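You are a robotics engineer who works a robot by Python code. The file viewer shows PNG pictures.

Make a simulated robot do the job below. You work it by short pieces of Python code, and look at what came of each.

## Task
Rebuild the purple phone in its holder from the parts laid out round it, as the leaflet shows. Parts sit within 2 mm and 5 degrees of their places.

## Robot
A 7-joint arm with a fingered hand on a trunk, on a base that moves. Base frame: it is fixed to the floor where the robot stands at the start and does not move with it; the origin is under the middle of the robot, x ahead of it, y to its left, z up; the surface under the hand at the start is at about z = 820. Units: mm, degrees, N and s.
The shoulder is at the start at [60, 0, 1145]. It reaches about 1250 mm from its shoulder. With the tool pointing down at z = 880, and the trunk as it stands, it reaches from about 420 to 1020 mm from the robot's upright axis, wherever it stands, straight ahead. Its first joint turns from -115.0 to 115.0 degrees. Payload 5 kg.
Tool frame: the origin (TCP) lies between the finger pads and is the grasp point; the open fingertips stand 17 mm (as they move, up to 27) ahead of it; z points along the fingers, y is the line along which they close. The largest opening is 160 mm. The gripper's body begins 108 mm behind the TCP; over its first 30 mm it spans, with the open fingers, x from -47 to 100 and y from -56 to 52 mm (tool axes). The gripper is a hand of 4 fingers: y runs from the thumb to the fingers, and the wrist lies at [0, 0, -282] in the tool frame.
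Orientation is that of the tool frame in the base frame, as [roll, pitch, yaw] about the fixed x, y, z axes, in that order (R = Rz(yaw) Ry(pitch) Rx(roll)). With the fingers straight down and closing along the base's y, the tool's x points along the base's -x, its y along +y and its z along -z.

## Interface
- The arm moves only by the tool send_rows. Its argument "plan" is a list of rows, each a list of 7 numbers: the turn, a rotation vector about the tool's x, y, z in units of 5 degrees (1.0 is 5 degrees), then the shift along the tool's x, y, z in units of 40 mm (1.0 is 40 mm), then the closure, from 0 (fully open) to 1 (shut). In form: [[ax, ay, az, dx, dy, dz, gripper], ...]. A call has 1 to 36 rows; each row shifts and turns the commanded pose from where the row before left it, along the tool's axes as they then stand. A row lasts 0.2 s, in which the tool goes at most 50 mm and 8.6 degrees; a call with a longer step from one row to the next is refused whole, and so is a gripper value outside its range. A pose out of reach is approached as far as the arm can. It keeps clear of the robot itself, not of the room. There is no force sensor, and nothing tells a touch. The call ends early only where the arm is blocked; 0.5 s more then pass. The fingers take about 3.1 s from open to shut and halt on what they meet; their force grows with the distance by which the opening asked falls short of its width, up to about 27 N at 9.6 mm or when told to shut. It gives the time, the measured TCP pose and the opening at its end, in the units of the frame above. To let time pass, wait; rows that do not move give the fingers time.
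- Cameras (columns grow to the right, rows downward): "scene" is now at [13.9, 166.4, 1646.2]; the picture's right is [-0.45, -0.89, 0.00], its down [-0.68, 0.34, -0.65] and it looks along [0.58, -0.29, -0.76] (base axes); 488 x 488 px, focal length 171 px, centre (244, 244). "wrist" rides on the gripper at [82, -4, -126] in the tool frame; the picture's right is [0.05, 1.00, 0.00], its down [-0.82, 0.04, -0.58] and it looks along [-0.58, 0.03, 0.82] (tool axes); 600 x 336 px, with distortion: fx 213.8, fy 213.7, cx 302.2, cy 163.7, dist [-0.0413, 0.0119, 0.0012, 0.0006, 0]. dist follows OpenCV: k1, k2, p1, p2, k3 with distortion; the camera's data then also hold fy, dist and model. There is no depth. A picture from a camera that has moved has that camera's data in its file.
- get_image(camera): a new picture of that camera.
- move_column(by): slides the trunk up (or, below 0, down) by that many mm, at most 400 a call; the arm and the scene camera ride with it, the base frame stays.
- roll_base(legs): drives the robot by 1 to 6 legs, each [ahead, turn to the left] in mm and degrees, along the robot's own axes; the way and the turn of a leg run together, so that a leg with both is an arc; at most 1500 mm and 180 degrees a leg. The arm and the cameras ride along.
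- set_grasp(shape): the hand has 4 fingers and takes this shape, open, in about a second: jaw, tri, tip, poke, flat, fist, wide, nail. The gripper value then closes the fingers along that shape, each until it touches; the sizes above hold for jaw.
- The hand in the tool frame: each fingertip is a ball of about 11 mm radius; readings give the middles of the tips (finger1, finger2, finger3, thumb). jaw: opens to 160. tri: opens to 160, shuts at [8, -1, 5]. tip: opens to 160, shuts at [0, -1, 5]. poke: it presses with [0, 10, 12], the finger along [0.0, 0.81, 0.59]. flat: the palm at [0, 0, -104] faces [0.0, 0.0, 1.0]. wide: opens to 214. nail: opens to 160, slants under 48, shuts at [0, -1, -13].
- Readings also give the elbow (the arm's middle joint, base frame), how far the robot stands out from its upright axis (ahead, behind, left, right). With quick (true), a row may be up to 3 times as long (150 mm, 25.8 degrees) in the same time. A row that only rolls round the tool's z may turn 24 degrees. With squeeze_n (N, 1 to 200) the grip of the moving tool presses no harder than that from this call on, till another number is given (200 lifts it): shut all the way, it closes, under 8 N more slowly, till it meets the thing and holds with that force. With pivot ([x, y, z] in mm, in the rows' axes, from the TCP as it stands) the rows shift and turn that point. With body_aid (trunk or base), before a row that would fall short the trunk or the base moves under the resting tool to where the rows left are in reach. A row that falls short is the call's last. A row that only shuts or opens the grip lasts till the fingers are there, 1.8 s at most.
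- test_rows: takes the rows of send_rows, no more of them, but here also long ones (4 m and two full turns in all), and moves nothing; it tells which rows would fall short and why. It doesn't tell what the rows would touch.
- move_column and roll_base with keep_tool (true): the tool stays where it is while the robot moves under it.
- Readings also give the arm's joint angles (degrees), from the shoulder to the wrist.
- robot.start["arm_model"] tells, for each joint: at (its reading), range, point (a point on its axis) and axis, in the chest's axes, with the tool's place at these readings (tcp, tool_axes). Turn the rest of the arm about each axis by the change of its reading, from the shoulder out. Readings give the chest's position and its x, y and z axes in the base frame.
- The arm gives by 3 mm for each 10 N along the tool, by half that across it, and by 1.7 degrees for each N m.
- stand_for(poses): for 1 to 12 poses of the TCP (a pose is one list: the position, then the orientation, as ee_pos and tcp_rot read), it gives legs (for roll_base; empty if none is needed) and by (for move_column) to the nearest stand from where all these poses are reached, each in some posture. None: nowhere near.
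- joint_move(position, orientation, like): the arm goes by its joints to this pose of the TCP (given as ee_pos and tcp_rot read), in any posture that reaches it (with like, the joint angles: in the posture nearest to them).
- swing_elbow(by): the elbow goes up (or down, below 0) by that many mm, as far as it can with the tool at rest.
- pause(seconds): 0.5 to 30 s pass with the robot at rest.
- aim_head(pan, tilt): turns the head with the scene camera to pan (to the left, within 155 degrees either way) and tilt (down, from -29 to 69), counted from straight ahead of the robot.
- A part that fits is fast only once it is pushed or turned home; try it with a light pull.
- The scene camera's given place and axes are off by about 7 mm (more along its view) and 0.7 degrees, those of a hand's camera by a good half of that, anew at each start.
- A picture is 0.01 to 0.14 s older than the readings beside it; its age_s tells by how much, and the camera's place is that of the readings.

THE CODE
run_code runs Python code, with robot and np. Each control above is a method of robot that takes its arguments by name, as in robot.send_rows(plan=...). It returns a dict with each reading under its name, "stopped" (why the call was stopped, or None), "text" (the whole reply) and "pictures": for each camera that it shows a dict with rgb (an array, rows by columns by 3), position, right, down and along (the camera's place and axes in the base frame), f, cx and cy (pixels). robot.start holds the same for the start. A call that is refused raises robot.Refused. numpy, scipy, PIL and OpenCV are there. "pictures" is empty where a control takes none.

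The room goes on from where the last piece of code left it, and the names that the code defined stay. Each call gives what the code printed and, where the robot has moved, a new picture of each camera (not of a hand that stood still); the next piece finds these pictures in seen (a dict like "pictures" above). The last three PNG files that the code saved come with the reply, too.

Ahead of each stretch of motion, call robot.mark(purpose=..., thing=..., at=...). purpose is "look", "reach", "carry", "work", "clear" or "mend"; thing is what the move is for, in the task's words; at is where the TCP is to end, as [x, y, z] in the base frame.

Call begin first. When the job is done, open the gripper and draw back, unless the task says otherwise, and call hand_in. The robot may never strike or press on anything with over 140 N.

Request:
begin()

```text
The code runs in /workdir/runs/start0.
t: 0.0
ee_pos: [629.1, 113.2, 1154.9]
tcp_rot: [-180.0, 0.1, 179.9]
opening: 159.9
shape: jaw
fingertips: [[30.2, 89.3, 6.2], [-0.2, 89.8, 7.3], [-30.1, 89.8, 7.4], [0.0, -91.8, 3.4]]
joint angles: [4.2, 13.7, 18.0, 105.8, -4.8, 61.3, -74.4]
elbow: [216.1, 0.2, 1620.1]
trunk travel left (down, up): [-500.0, 490.0]
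robot x, y, heading: [2.3, -0.7, 0.1]
stands out: [688.0, 310.0, 350.0, 350.0]
chest position: [-0.2, 0.9, 1144.8]
chest axes: [[1.0, 0.0, -0.0001], [0.0, 1.0, -0.0001], [0.0001, 0.0001, 1.0]]
head pan, tilt: [-26.6, 49.7]
at 0 s; pictures: scene, wrist
```

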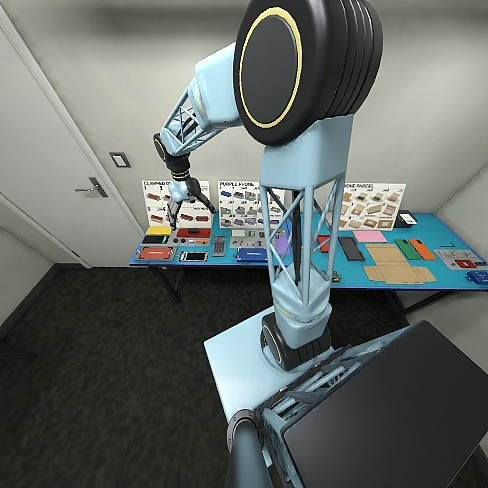

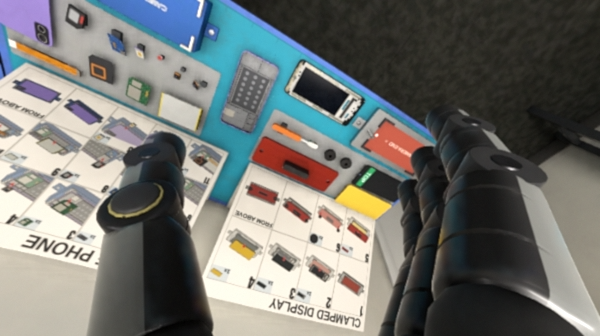

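```python
import numpy as np, cv2, json
from PIL import Image
s=robot.start
print(s.keys())
for k,v in s.items():
    if k not in('pictures','text'): print(k,v)
for c,p in s['pictures'].items():
    print(c,{k:v for k,v in p.items() if k!='rgb'})
def up(a,box,k,name):
    x0,y0,x1,y1=box
    im=Image.fromarray(a[y0:y1,x0:x1]).resize(((x1-x0)*k,(y1-y0)*k),Image.LANCZOS); im.save(name)
up(s['pictures']['scene']['rgb'],(130,160,330,290),6,'a.png')
up(s['pictures']['wrist']['rgb'],(0,0,300,280),4,'b.png')
```

```text
dict_keys(['stopped', 'text', 't', 'ee_pos', 'tcp_rot', 'opening', 'shape', 'fingertips', 'joint angles', 'elbow', 'trunk travel left (down, up)', 'robot x, y, heading', 'stands out', 'chest position', 'chest axes', 'head pan, tilt', 'pictures', 'arm_model'])
stopped None
t 0.0
ee_pos [629.1, 113.2, 1154.9]
tcp_rot [-180.0, 0.1, 179.9]
opening 159.9
shape jaw
fingertips [[30.2, 89.3, 6.2], [-0.2, 89.8, 7.3], [-30.1, 89.8, 7.4], [0.0, -91.8, 3.4]]
joint angles [4.2, 13.7, 18.0, 105.8, -4.8, 61.3, -74.4]
elbow [216.1, 0.2, 1620.1]
trunk travel left (down, up) [-500.0, 490.0]
robot x, y, heading [2.3, -0.7, 0.1]
stands out [688.0, 310.0, 350.0, 350.0]
chest position [-0.2, 0.9, 1144.8]
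chest axes [[1.0, 0.0, -0.0001], [0.0, 1.0, -0.0001], [0.0001, 0.0001, 1.0]]
head pan, tilt [-26.6, 49.7]
arm_model {'at': [4.22, 13.65, 18.03, 105.79, -4.82, 61.28, -74.35], 'range': [[-112.0, 112.0], [-18.0, 155.0], [-147.0, 147.0], [2.0, 147.0], [-164.0, 164.0], [-115.0, 115.0], [-172.0, 172.0]], 'point': [[59.9, -0.1, -99.9], [59.9, -0.1, 0.1], [95.2, -2.7, 145.6], [218.2, 1.6, 475.5], [363.6, 38.6, 442.4], [628.3, 112.6, 291.9], [628.3, 112.6, 221.9]], 'axis': [[0.0001, 0.0001, -1.0], [0.0735, 0.9973, 0.0001], [0.2353, -0.0174, 0.9718], [-0.23, 0.9704, 0.0731], [0.8446, 0.2364, -0.4804], [-0.2698, 0.9629, -0.0006], [0.0003, -0.0005, -1.0]], 'slides': [False, False, False, False, False, False, False], 'tcp': [628.4, 112.5, 10.2], 'tool_axes': [[-1.0, -0.0001, -0.0003], [-0.0001, 1.0, -0.0005], [0.0003, -0.0005, -1.0]]}
scene {'position': array([  13.9,  166.4, 1646.2]), 'right': array([-4.481e-01, -8.940e-01,  1.000e-04]), 'down': array([-0.6819,  0.3417, -0.6467]), 'along': array([ 0.5781, -0.2898, -0.7627]), 'f': 171.1, 'cx': 244.0, 'cy': 244.0, 'age_s': 0.085}
wrist {'position': array([ 548.9,  109.8, 1280.9]), 'right': array([-5.030e-02,  9.988e-01,  6.000e-04]), 'down': array([0.8157, 0.0407, 0.5771]), 'along': array([ 0.5763,  0.0294, -0.8167]), 'f': 213.8, 'cx': 302.2, 'cy': 163.7, 'fy': 213.7, 'dist': array([-0.0413,  0.0119,  0.0012,  0.0006,  0.    ]), 'model': 'radial', 'age_s': 0.097}
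at 0 s; pictures: a.png, b.png
```

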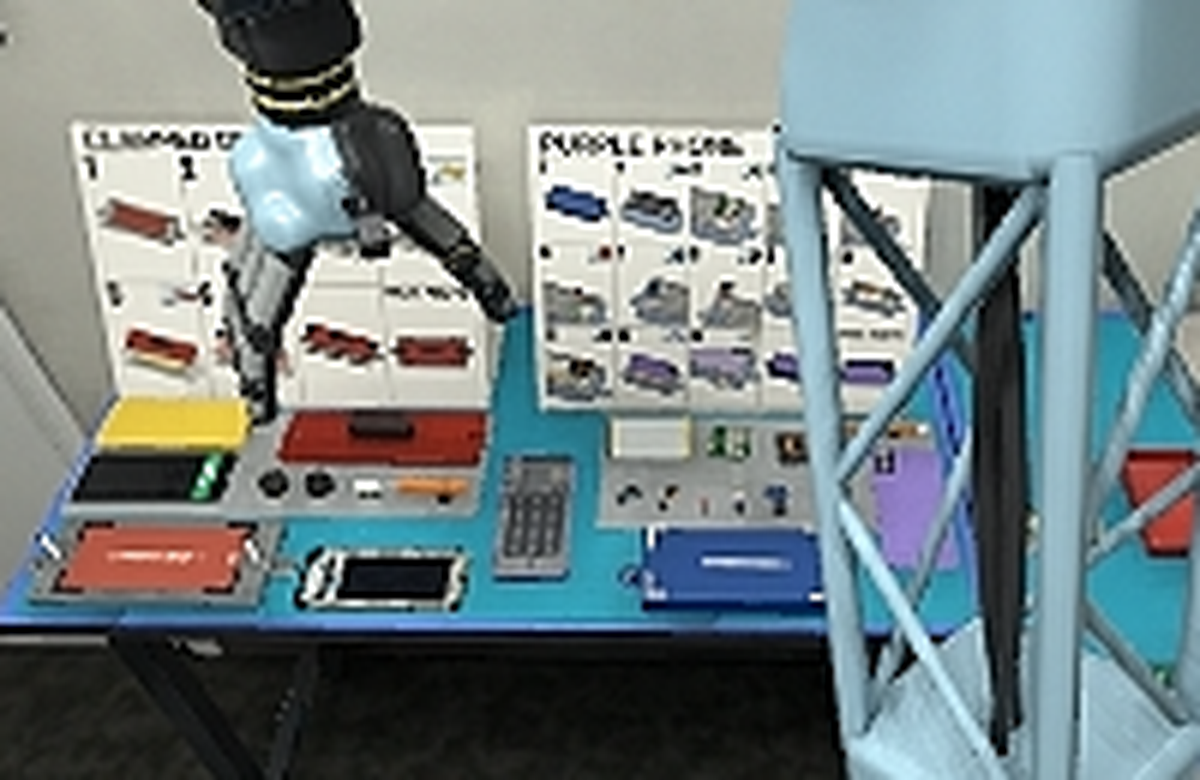

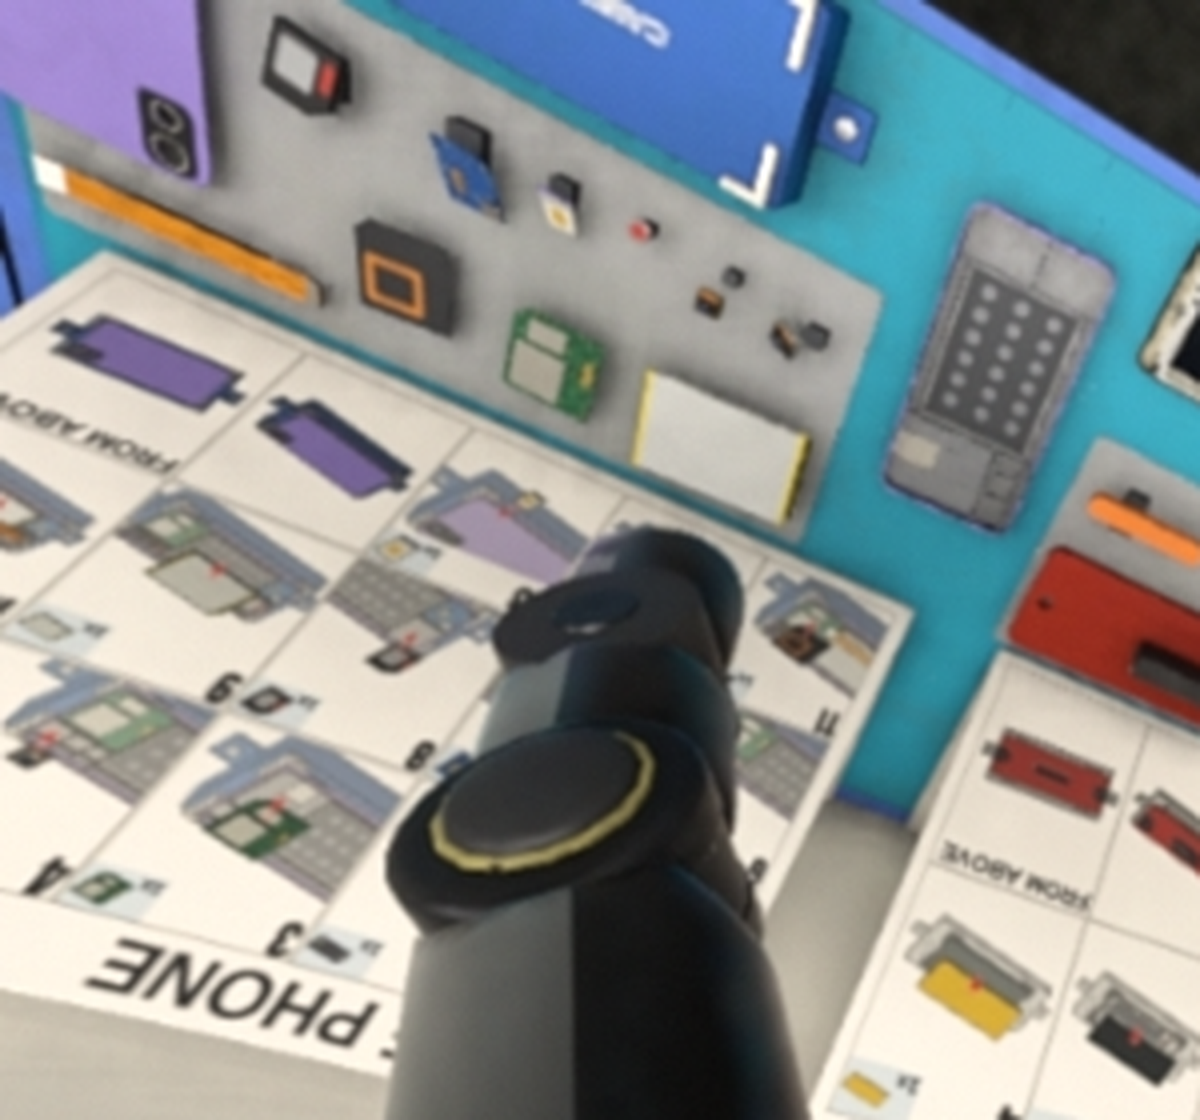

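```python
from scipy.spatial.transform import Rotation as Rot
def camR(p):
    R=np.array([p['right'],p['down'],p['along']],float)
    U,_,Vt=np.linalg.svd(R); return U@Vt
def proj(p,P):
    P=np.asarray(P,float); sh=P.shape[:-1]
    q=(P.reshape(-1,3)-p['position'])@camR(p).T
    z=np.where(q[:,2]>1e-3,q[:,2],np.nan)
    x=q[:,0]/z;y=q[:,1]/z
    d=p.get('dist')
    if d is not None:
        r2=x*x+y*y; k=1+d[0]*r2+d[1]*r2*r2+d[4]*r2**3
        x,y=x*k+2*d[2]*x*y+d[3]*(r2+2*x*x), y*k+d[2]*(r2+2*y*y)+2*d[3]*x*y
    return np.stack([p['f']*x+p['cx'],p.get('fy',p['f'])*y+p['cy']],-1).reshape(sh+(2,))
def ray(p,uv):
    uv=np.asarray(uv,float).reshape(-1,2)
    xd=(uv[:,0]-p['cx'])/p['f']; yd=(uv[:,1]-p['cy'])/p.get('fy',p['f'])
    x,y=xd.copy(),yd.copy()
    d=p.get('dist')
    if d is not None:
        for i in range(30):
            r2=x*x+y*y; k=1+d[0]*r2+d[1]*r2*r2
            x=(xd-(2*d[2]*x*y+d[3]*(r2+2*x*x)))/k; y=(yd-(d[2]*(r2+2*y*y)+2*d[3]*x*y))/k
    v=np.stack([x,y,np.ones_like(x)],-1)@camR(p)
    return v/np.linalg.norm(v,axis=1,keepdims=True)
def hit(p,uv,z):
    v=ray(p,uv); t=(z-p['position'][2])/v[:,2]
    return p['position']+v*t[:,None]
def ortho(p,O,ex,ey,w,h,k):
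    # O top-left 3D, ex right, ey down
    u,v=np.meshgrid((np.arange(int(w*k))+.5)/k,(np.arange(int(h*k))+.5)/k)
    P=np.asarray(O)+u[...,None]*np.asarray(ex)+v[...,None]*np.asarray(ey)
    m=np.nan_to_num(proj(p,P),nan=-10).astype(np.float32)
    return cv2.remap(p['rgb'],m[...,0],m[...,1],cv2.INTER_CUBIC)
W0=s['pictures']['wrist'];S0=s['pictures']['scene']
Image.fromarray(ortho(W0,[1100,400,820],[0,-1,0],[-1,0,0],900,800,1.3)).save('a.png')
Image.fromarray(ortho(S0,[1100,400,820],[0,-1,0],[-1,0,0],900,800,1.3)).save('b.png')
print(hit(W0,[[225,0],[420,112]],820))
print(hit(S0,[[130,264],[330,264],[480,290]],820))
```

```text
[[531.56090562 -25.62991593 820.        ]
 [716.20717717 387.40473852 820.        ]]
[[  799.26872751   507.12891081   820.        ]
 [  283.15870841  -522.75854708   820.        ]
 [ -183.05376042 -1096.13857757   820.        ]]
at 0 s; pictures: a.png, b.png
```

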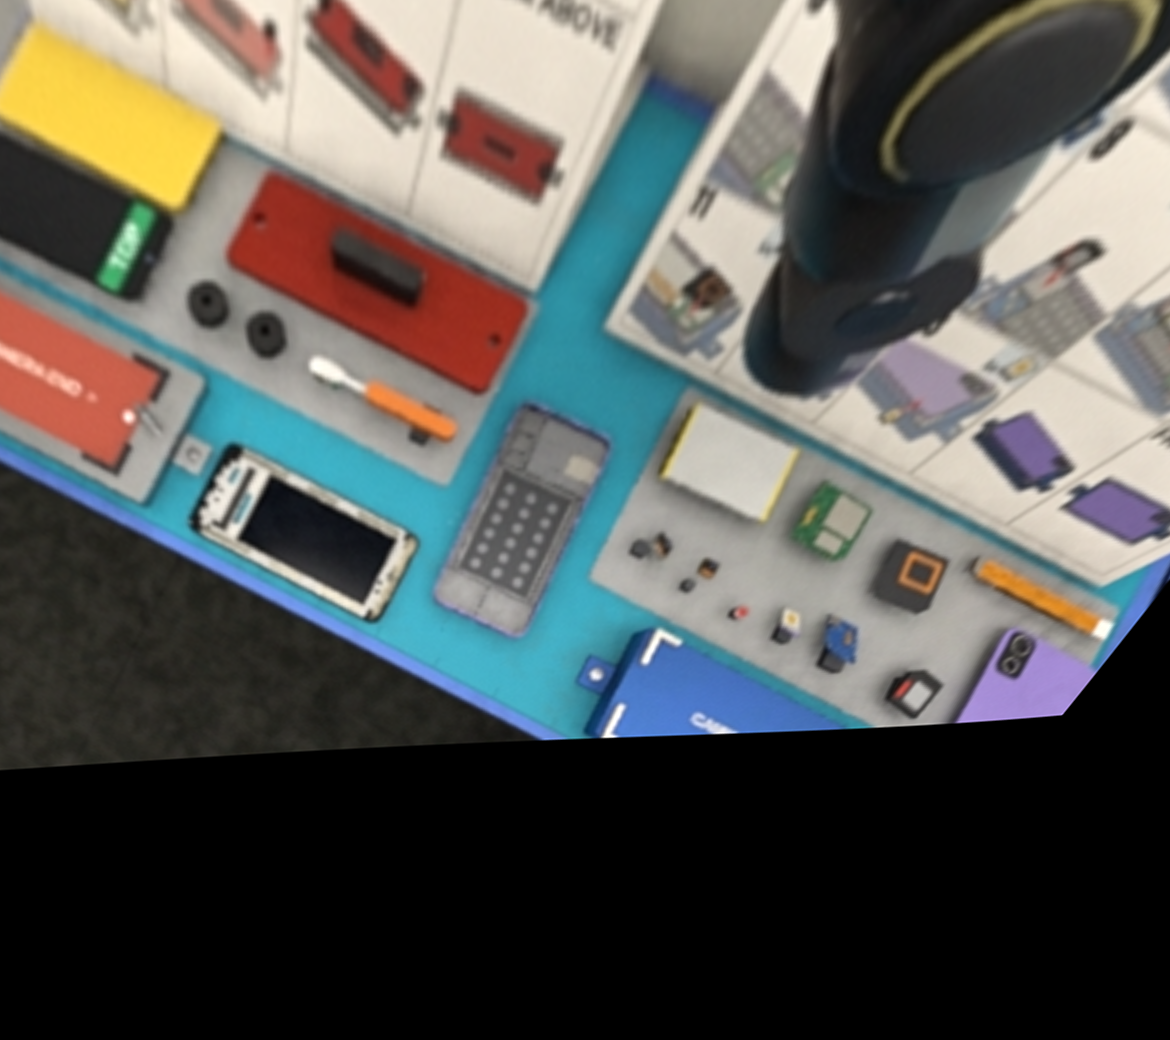

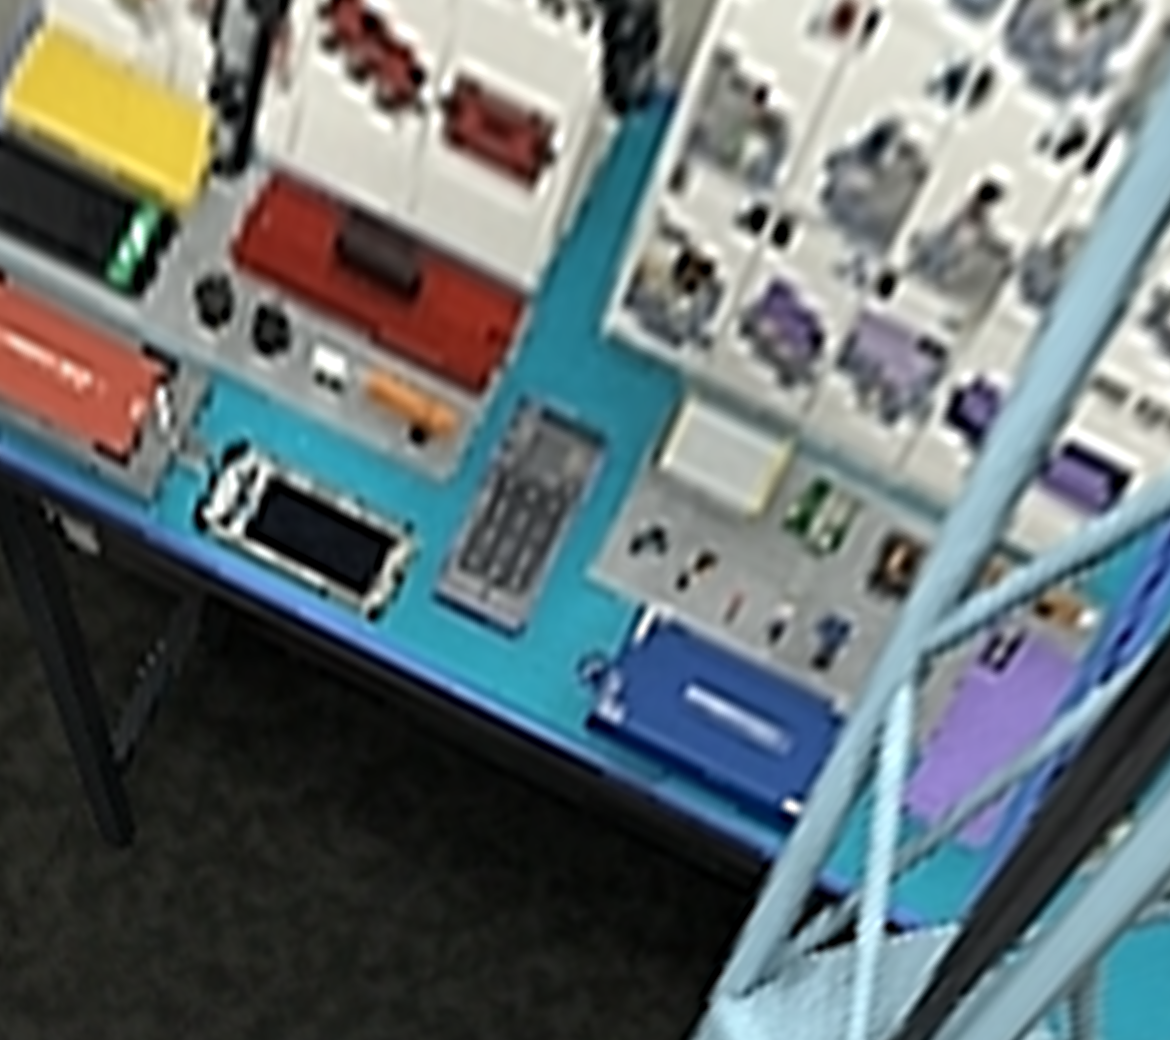

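```python
def tri(obs):
    A=np.zeros((3,3));b=np.zeros(3)
    for p,uv in obs:
        v=ray(p,uv)[0];M=np.eye(3)-np.outer(v,v);A+=M;b+=M@p['position']
    X=np.linalg.solve(A,b)
    return X,[np.round(proj(p,X)-np.array(uv),1).tolist() for p,uv in obs]
th=np.radians(-26.5)
ea=np.array([np.cos(th),np.sin(th),0]); er=np.array([np.sin(th),-np.cos(th),0]); ez=np.array([0,0,1.])
B=np.array([er,ea,ez])  # bench coords: (right, away, up)
def tob(P): return np.asarray(P)@B.T
def fromb(Q): return np.asarray(Q,float)@B
for n,(a,b) in dict(pBL=((220,228.3),(228.5,152)),cTR=((130+472/6,160+125/6),(203,278)),cTL=((142,180.3),(363,330)),cBR=((130+490/6,160+408/6),(251,162))).items():
    X,r=tri([(S0,a),(W0,b)]);print(n,X.round(),tob(X).round(),r)
Image.fromarray(ortho(W0,fromb([-250,850,820]),er,-ea,600,400,2.2)).save('a.png')
up(W0['rgb'],(150,130,420,336),4,'b.png')
print(tob(s['ee_pos']))
```

```text
pBL [857. -69. 804.] [-321.  798.  804.] [[0.1, -0.1], [0.3, -0.1]]
cTR [1110. -112. 1017.] [-395. 1043. 1017.] [[0.6, 0.8], [0.7, 2.6]]
cTL [1165.  288. 1099.] [-778.  914. 1099.] [[-0.0, 0.1], [-0.2, 0.3]]
cBR [894. -17. 795.] [-384.  807.  795.] [[-0.2, 0.2], [-0.7, 0.2]]
[-382.00961396  512.49361444 1154.9       ]
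at 0 s; pictures: a.png, b.png
```

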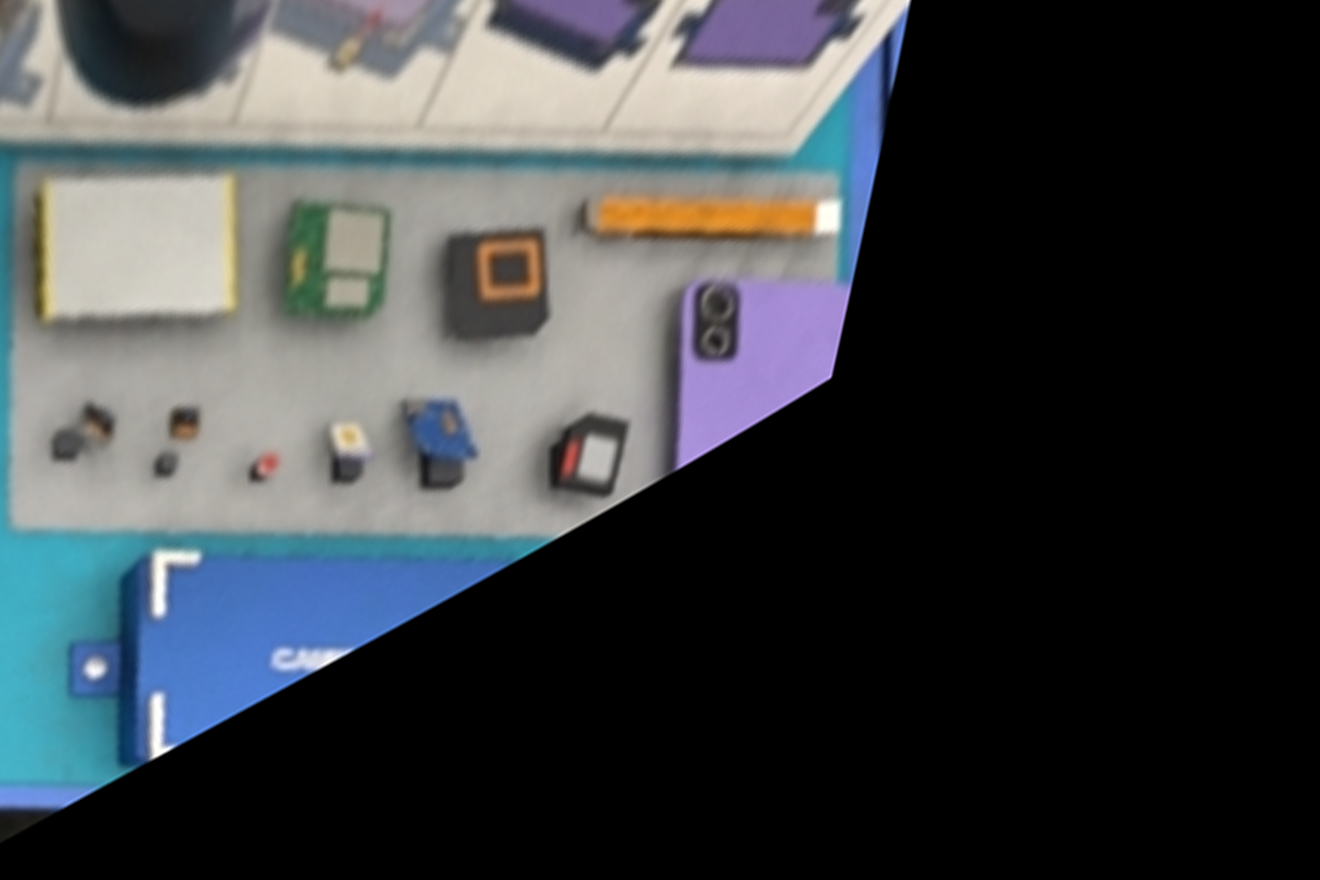

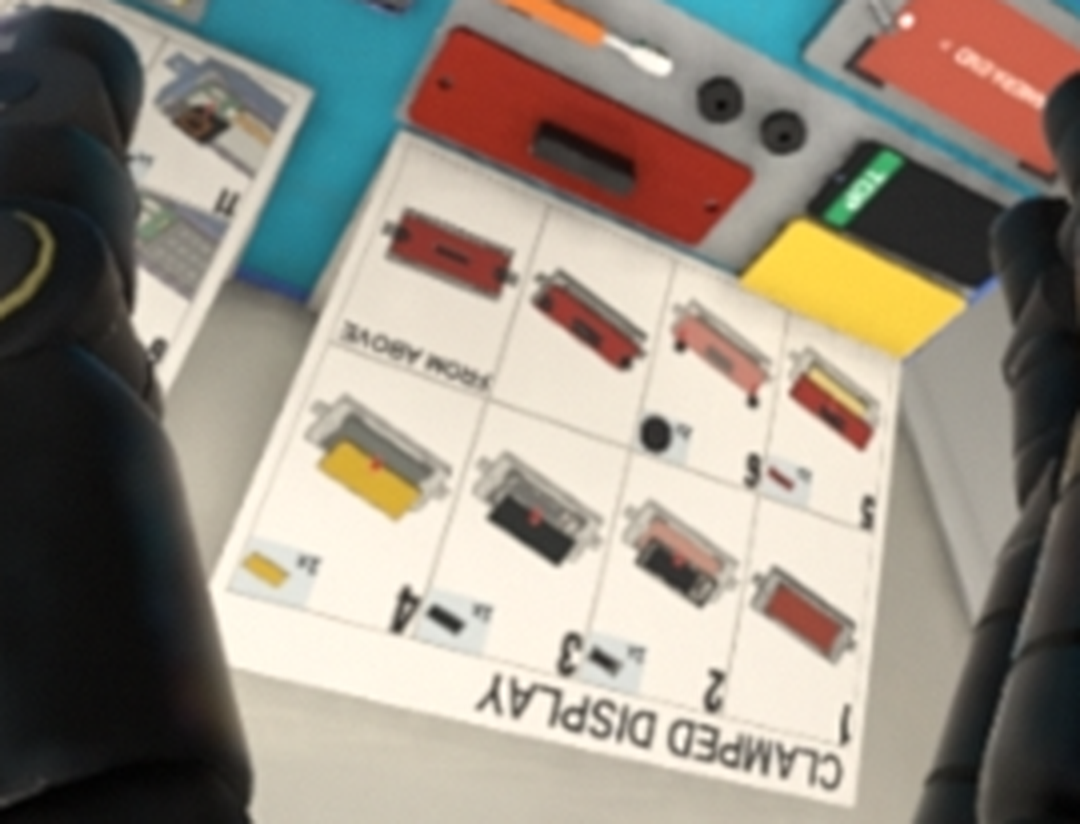

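```python
from scipy.spatial.transform import Slerp
import pickle
def Rof(rpy): return Rot.from_euler('xyz',rpy,degrees=True).as_matrix()
def rpyof(R): return Rot.from_matrix(R).as_euler('xyz',degrees=True)
class St: pass
st=St(); st.p=np.array(s['ee_pos'],float); st.R=Rof(s['tcp_rot']); st.g=0.0; st.last=s
SH=[]  # shots
def addshot(pic,r,tag):
    d=dict(pic); d['tp']=np.array(r['ee_pos'],float); d['tR']=Rof(r['tcp_rot']); d['tag']=tag
    d['tips']=r.get('fingertips'); d['opening']=r.get('opening'); d['shape']=r.get('shape'); d['cp']=st.p.copy(); d['cR']=st.R.copy()
    SH.append(d); return d
addshot(W0,s,'start')
def toolR(yaw=0,pitch=0,roll=0):
    # yaw: bench-relative turn (ccw from above) of the camera's forward direction; pitch: fingers lean forward (away from camera side)
    R0=np.array([[-1,0,0],[0,1,0],[0,0,-1.]])
    return Rot.from_euler('z',np.degrees(th)+yaw,degrees=True).as_matrix()@Rot.from_euler('y',-pitch,degrees=True).as_matrix()@Rot.from_euler('x',roll,degrees=True).as_matrix()@R0
def mkrows(way,p=None,R=None,g=None):
    # way: list of (p,R,g,step_mm)
    p=st.p.copy() if p is None else p; R=st.R.copy() if R is None else R; g=st.g if g is None else g
    rows=[]
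    for w in way:
        p1=p if w[0] is None else np.asarray(w[0],float); R1=R if w[1] is None else w[1]; g1=g if w[2] is None else w[2]; step=w[3]
        rv=Rot.from_matrix(R.T@R1).as_rotvec(); ang=np.degrees(np.linalg.norm(rv))
        n=max(1,int(np.ceil(max(np.linalg.norm(p1-p)/step,ang/(w[4] if len(w)>4 else 8.0))-1e-9)))
        Rc=R.copy()
        for i in range(n):
            d=Rc.T@((p1-p)/n)
            rows.append(list(np.degrees(rv/n)/5)+list(d/40)+[float(np.clip(g+(g1-g)*(i+1)/n,0,1))])
            Rc=Rc@Rot.from_rotvec(rv/n).as_matrix()
        p,R,g=p1,R1,g1
    return [[float(x) for x in r] for r in rows],p,R,g
def report(r):
    mp=np.array(r['ee_pos']); mR=Rof(r['tcp_rot'])
    print('t',r['t'],'stopped',r['stopped'],'| bench',tob(mp).round(1),'err(b)',tob(mp-st.p).round(1),'rot err',np.degrees(Rot.from_matrix(st.R.T@mR).as_rotvec()).round(2),'open',r['opening'],'j',r['joint angles'])
def go(way,tag='',**kw):
    rows,p,R,g=mkrows(way)
    assert len(rows)<=36,len(rows)
    r=robot.send_rows(plan=rows,**kw)
    st.p,st.R,st.g,st.last=p,R,g,r
    report(r)
    if r['stopped']: print(r['text'])
    pic=r['pictures'].get('wrist') or robot.get_image(camera='wrist')['pictures']['wrist']
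    addshot(pic,r,tag); print('shot',len(SH)-1)
    return r
def test(way):
    rows,p,R,g=mkrows(way); r=robot.test_rows(plan=rows); print(len(rows),r['text']); return r
CAM=np.array([82,-4,-126.])
def tcp_for_cam(cb,R): return fromb(cb)-R@CAM
tl=np.radians(25); lu=np.array([0,np.sin(tl),np.cos(tl)]); ln=np.array([0,-np.cos(tl),np.sin(tl)]); L0=np.array([-105,785,820.])
RL=toolR(0,30)
cA=L0+lu*300+ln*215
pA=tcp_for_cam(cA,RL); print(cA,tob(pA),pA)
r=test([(pA,RL,0,45)])
print({k:v for k,v in r.items() if k!='text'})
```

```text
[-105.          716.92930431 1182.75526239] [-109.          850.94338742 1114.63606151] [ 810.17403881 -282.14123313 1114.63606151]
10 every row is in reach
fingertips at the last pose, as now bent (base frame): [[830.0, -192.0, 1094.0], [853.0, -203.0, 1109.0], [877.0, -215.0, 1124.0], [771.0, -366.0, 1111.0]]
{'stopped': None, 'every row is in reach': '', 'fingertips at the last pose, as now bent (base frame)': [[830.0, -192.0, 1094.0], [853.0, -203.0, 1109.0], [877.0, -215.0, 1124.0], [771.0, -366.0, 1111.0]], 'pictures': {}}
at 0 s; pictures: scene, wrist
```

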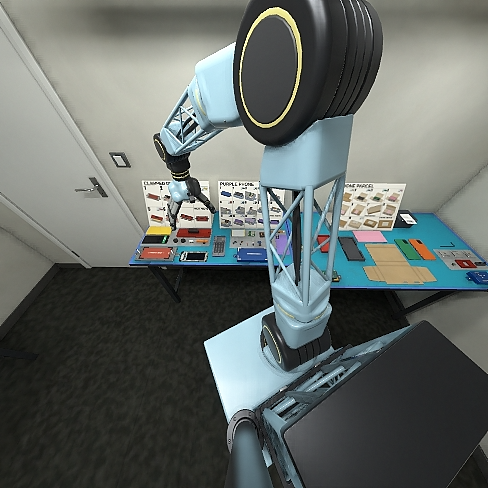

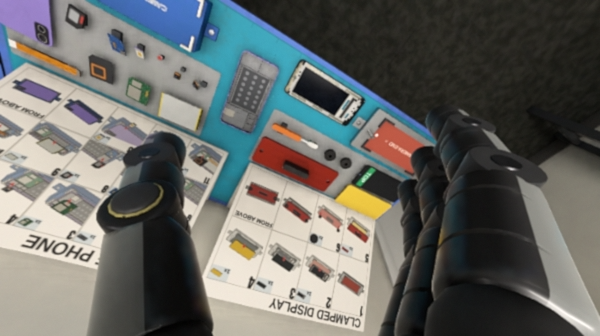

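```python
def hitplane(p,uv,O,n):
    v=ray(p,uv); t=((np.asarray(O)-p['position'])@n)/(v@n); return p['position']+v*t[:,None]
BL=hit(W0,[[375.5,219]],822)[0]; print(tob(BL), tob(hitplane(W0,[[363,331]],BL,er)))
BR=hit(W0,[[251,162]],822)[0]; print(tob(BR), tob(hitplane(W0,[[203,278]],BR,er)))
BL=hit(W0,[[228.5,152]],822)[0]; print(tob(BL), tob(hitplane(W0,[[203,222]],BL,er)))
BL=hit(S0,[[220,228.3]],822)[0]; print(tob(BL), tob(hitplane(S0,[[218,180.8]],BL,er)))
Image.fromarray(ortho(W0,fromb(L0+lu*340+[-240,0,0]),er,-fromb(lu),480,360,2.5)).save('a.png')
```

```text
[-817.13170181  799.38772495  822.        ] [[-817.13170181  956.47359083 1084.18157982]]
[-382.8618711  785.6326239  822.       ] [[-382.8618711   939.77020027 1057.67419264]]
[-321.18722857  784.71066712  822.        ] [[-321.18722857 1788.89988644  327.12458999]]
[-317.63818778  778.30434699  822.        ] [[-317.63818778  944.72742063 1078.45704642]]
at 0 s; pictures: a.png
```

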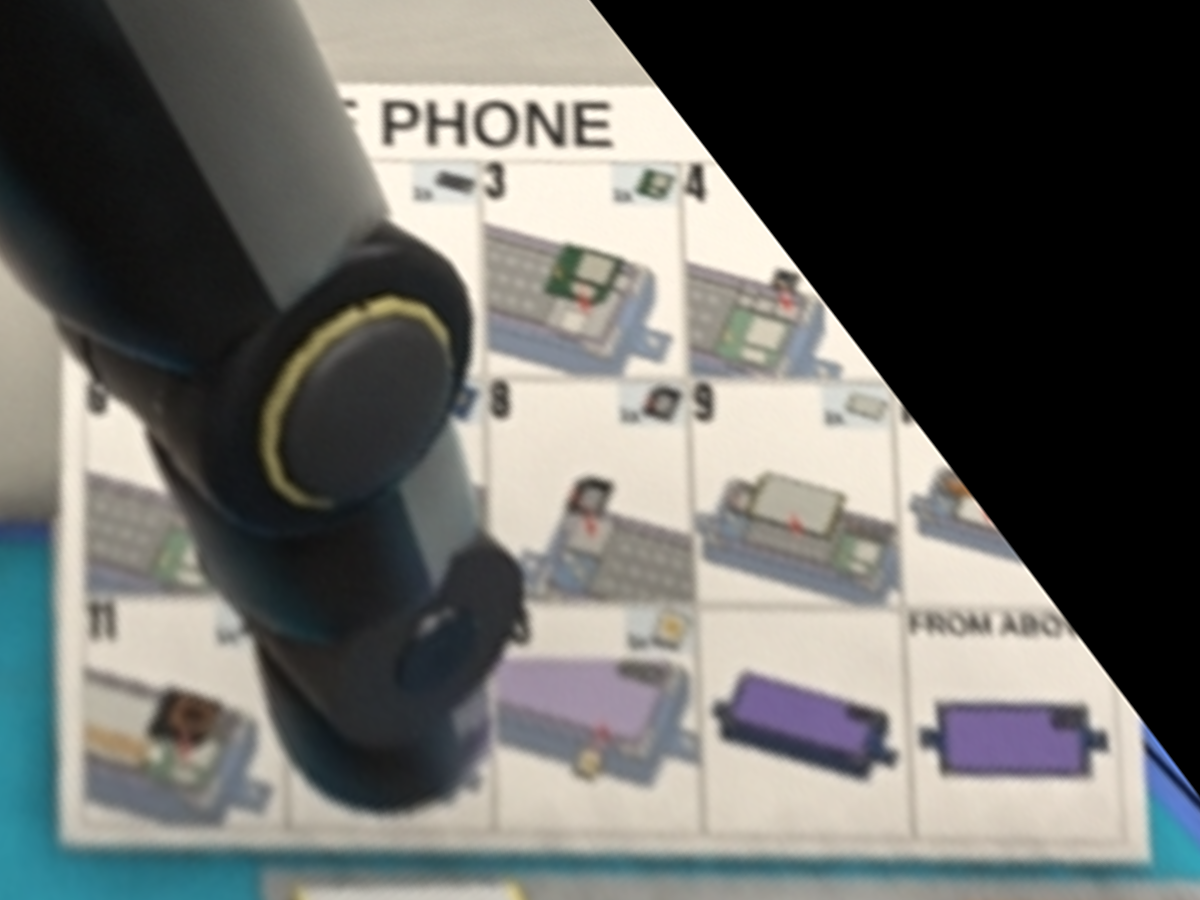

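```python
tl=np.radians(30); lu=np.array([0,np.sin(tl),np.cos(tl)]); ln=np.array([0,-np.cos(tl),np.sin(tl)]); L0=np.array([-105,783,820.])
RL=toolR(0,25)
cA=L0+lu*290+ln*215
pA=tcp_for_cam(cA,RL); print(tob(pA))
robot.mark(purpose='look',thing='leaflet',at=pA.tolist())
r=go([(pA,RL,0,40)],'leafA')
def leaf(sh,name,k=3,box=(-230,230,-10,320)):
    Image.fromarray(ortho(sh,fromb(L0+lu*box[3]+[box[0],0,0]),er,-fromb(lu),box[1]-box[0],box[3]-box[2],k)).save(name)
leaf(SH[-1],'a.png')
```

```text
[-109.          869.3716777  1099.10728339]
t 2.9 stopped None | bench [-109.5  869.5 1102.9] err(b) [-0.5  0.1  3.8] rot err [-0.44  0.3  -0.09] open 159.9 j [22.9, 29.9, 4.3, 90.9, -8.1, 35.0, -77.6]
shot 1
at 3 s; pictures: scene, wrist, a.png
```

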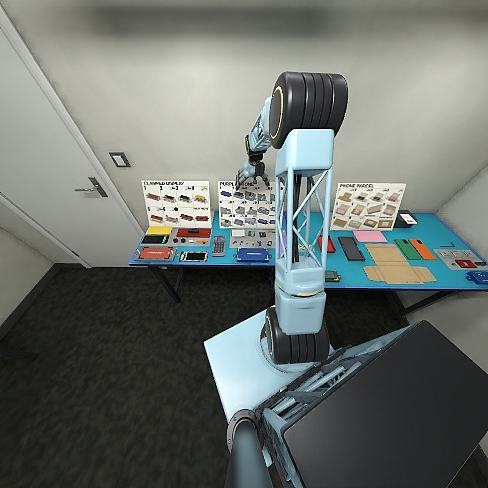

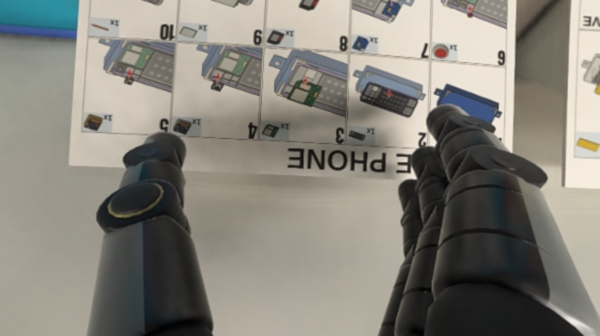

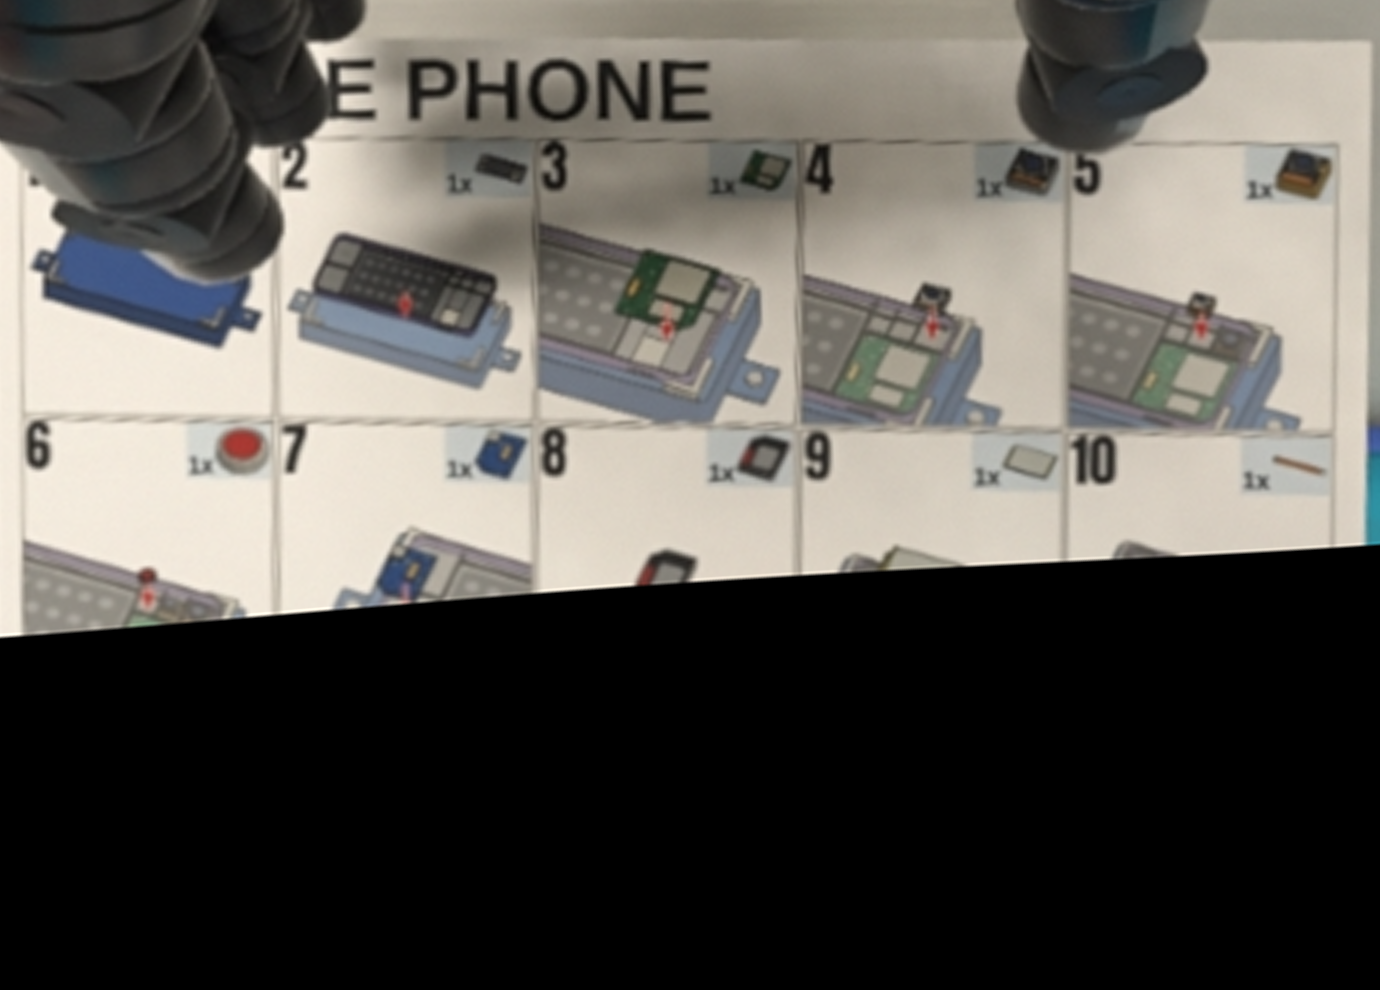

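```python
print(st.last['text'])
r=robot.get_image(camera='wrist'); print(r['text'])
def snap(tag=''):
    r=robot.get_image(camera='wrist')
    rr=r if 'ee_pos' in r else st.last
    return addshot(r['pictures']['wrist'],rr,tag)
sh=snap('leafA2')
print(np.abs(sh['rgb'].astype(float)-SH[1]['rgb']).mean(), sh['position'],SH[1]['position'])
def sharp(a,s=1.5,amt=1.0):
    a=a.astype(np.float32); return np.clip(a+amt*(a-cv2.GaussianBlur(a,(0,0),s)),0,255).astype(np.uint8)
def leaf(sh,name,k=3,box=(-230,230,-10,320)):
    Image.fromarray(sharp(ortho(sh,fromb(L0+lu*box[3]+[box[0],0,0]),er,-fromb(lu),box[1]-box[0],box[3]-box[2],k),k*1.0,1.0)).save(name)
leaf(sh,'a.png',8,(-140,40,170,280)); leaf(sh,'b.png',8,(35,220,170,280))
```

```text
t: 2.9
ee_pos: [827.0, -290.0, 1102.9]
tcp_rot: [179.6, 24.7, 153.6]
opening: 159.9
shape: jaw
fingertips: [[30.5, 90.3, 7.1], [0.4, 89.9, 6.5], [-29.3, 89.6, 5.9], [0.0, -91.8, 3.4]]
joint angles: [22.9, 29.9, 4.3, 90.9, -8.1, 35.0, -77.6]
elbow: [326.1, -108.0, 1555.1]
joints allow a turn about the tool's z of: [300.0, -130.0]
trunk travel left (down, up): [-500.0, 490.0]
robot x, y, heading: [2.3, -0.7, 0.1]
stands out: [912.0, 310.0, 350.0, 395.0]
chest position: [-0.5, 1.1, 1144.8]
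chest axes: [[1.0, 0.0001, 0.0002], [-0.0001, 1.0, -0.0003], [-0.0002, 0.0003, 1.0]]
head pan, tilt: [-26.6, 49.7]
taken
4.560327380952381 [ 713.5 -236.6 1183.6] [ 713.5 -236.6 1183.6]
at 3 s; pictures: a.png, b.png
```

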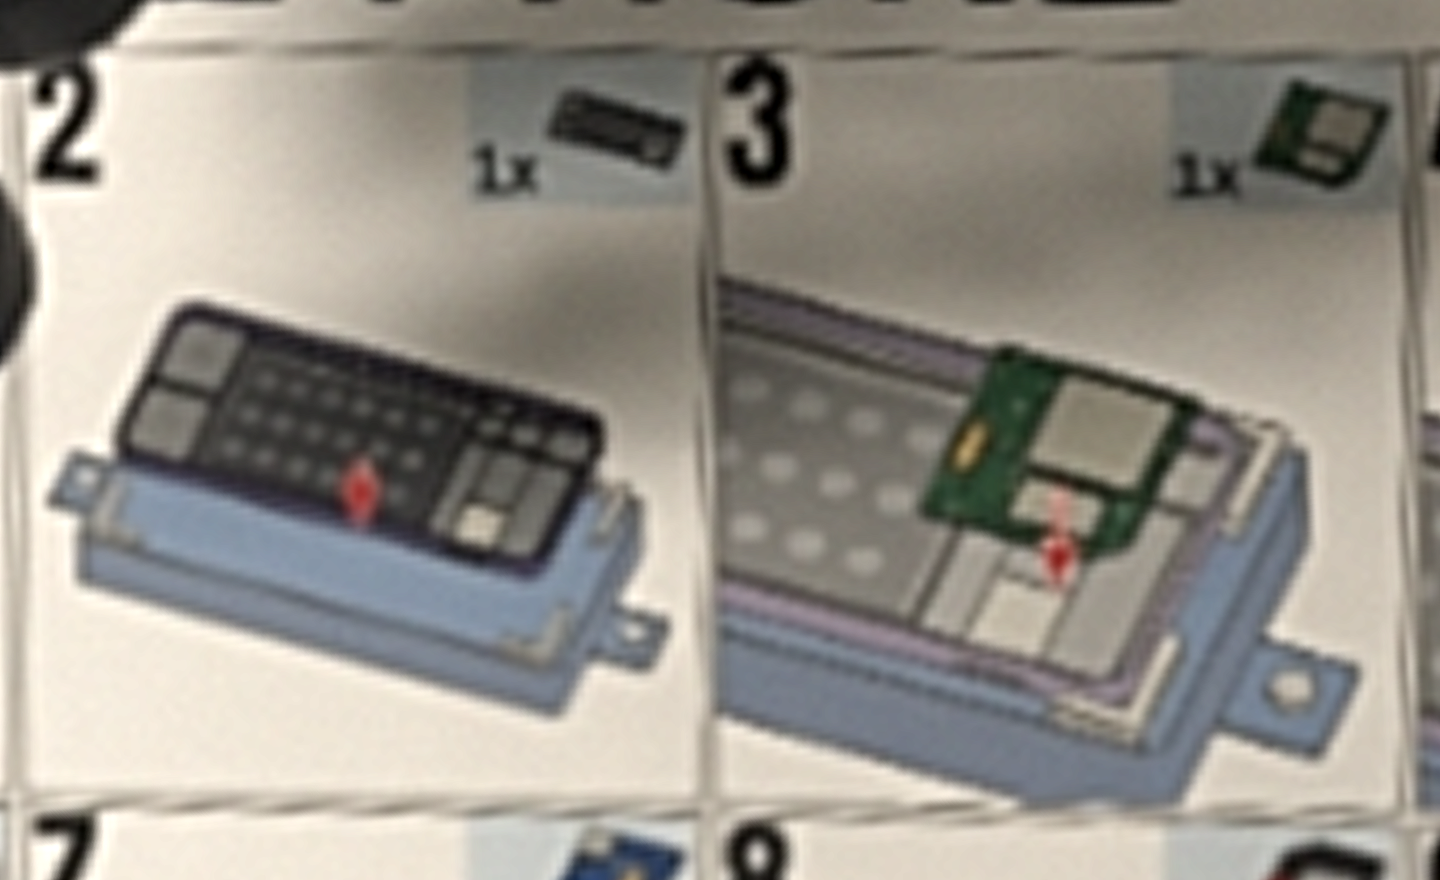

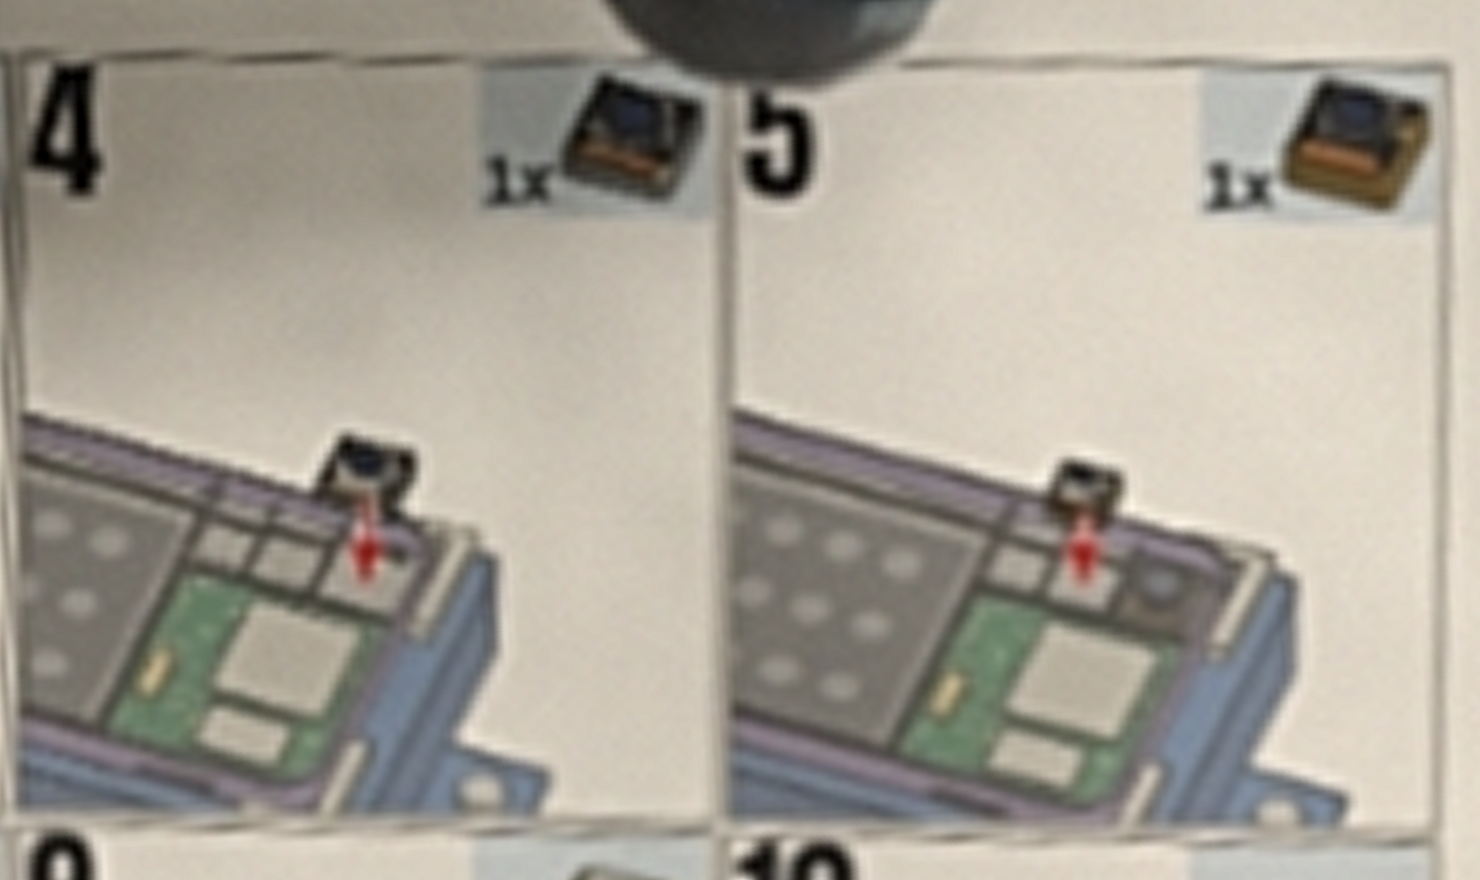

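```python
def snap(tag='',n=4):
    ims=[robot.get_image(camera='wrist')['pictures']['wrist'] for i in range(n)]
    pic=dict(ims[-1]); pic['rgb']=np.clip(np.mean([i['rgb'] for i in ims],0)+.5,0,255).astype(np.uint8)
    pic['dd']=[float(np.abs(i['rgb'].astype(float)-ims[-1]['rgb']).mean()) for i in ims]
    return addshot(pic,st.last,tag)
def go(way,tag='',**kw):
    rows,p,R,g=mkrows(way)
    assert len(rows)<=36,len(rows)
    r=robot.send_rows(plan=rows,**kw)
    st.p,st.R,st.g,st.last=p,R,g,r
    report(r)
    if r['stopped']: print(r['text'])
    sh=snap(tag); print('shot',len(SH)-1,tag,np.round(sh['dd'],1))
    return sh
p1=tcp_for_cam(L0+lu*210+ln*212,RL); p2=tcp_for_cam(L0+lu*135+ln*212,RL)
robot.mark(purpose='look',thing='leaflet',at=p2.tolist())
shB=go([(p1,RL,0,30)],'leafB')
shC=go([(p2,RL,0,30)],'leafC')
leaf(shB,'a.png',6.5,(-230,0,75,185)); leaf(shB,'b.png',6.5,(-10,220,75,185)); leaf(shC,'c.png',3.4,(-230,230,-10,190))
```

```text
t 4.1 stopped None | bench [-109.5  832.4 1028.1] err(b) [-0.5  0.4 -0.2] rot err [-0.24  0.   -0.09] open 159.9 j [21.5, 30.4, 2.7, 100.7, -9.9, 24.5, -74.9]
shot 3 leafB [3.7 7.6 9.1 0. ]
t 5.1 stopped None | bench [-108.4  794.1  964.5] err(b) [ 0.6 -0.4  1.1] rot err [-0.24  0.   -0.09] open 159.9 j [19.5, 31.8, 0.3, 108.6, -11.6, 15.1, -72.3]
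shot 4 leafC [15.4  7.  13.3  0. ]
at 5 s; pictures: scene, wrist, a.png, b.png, c.png
```

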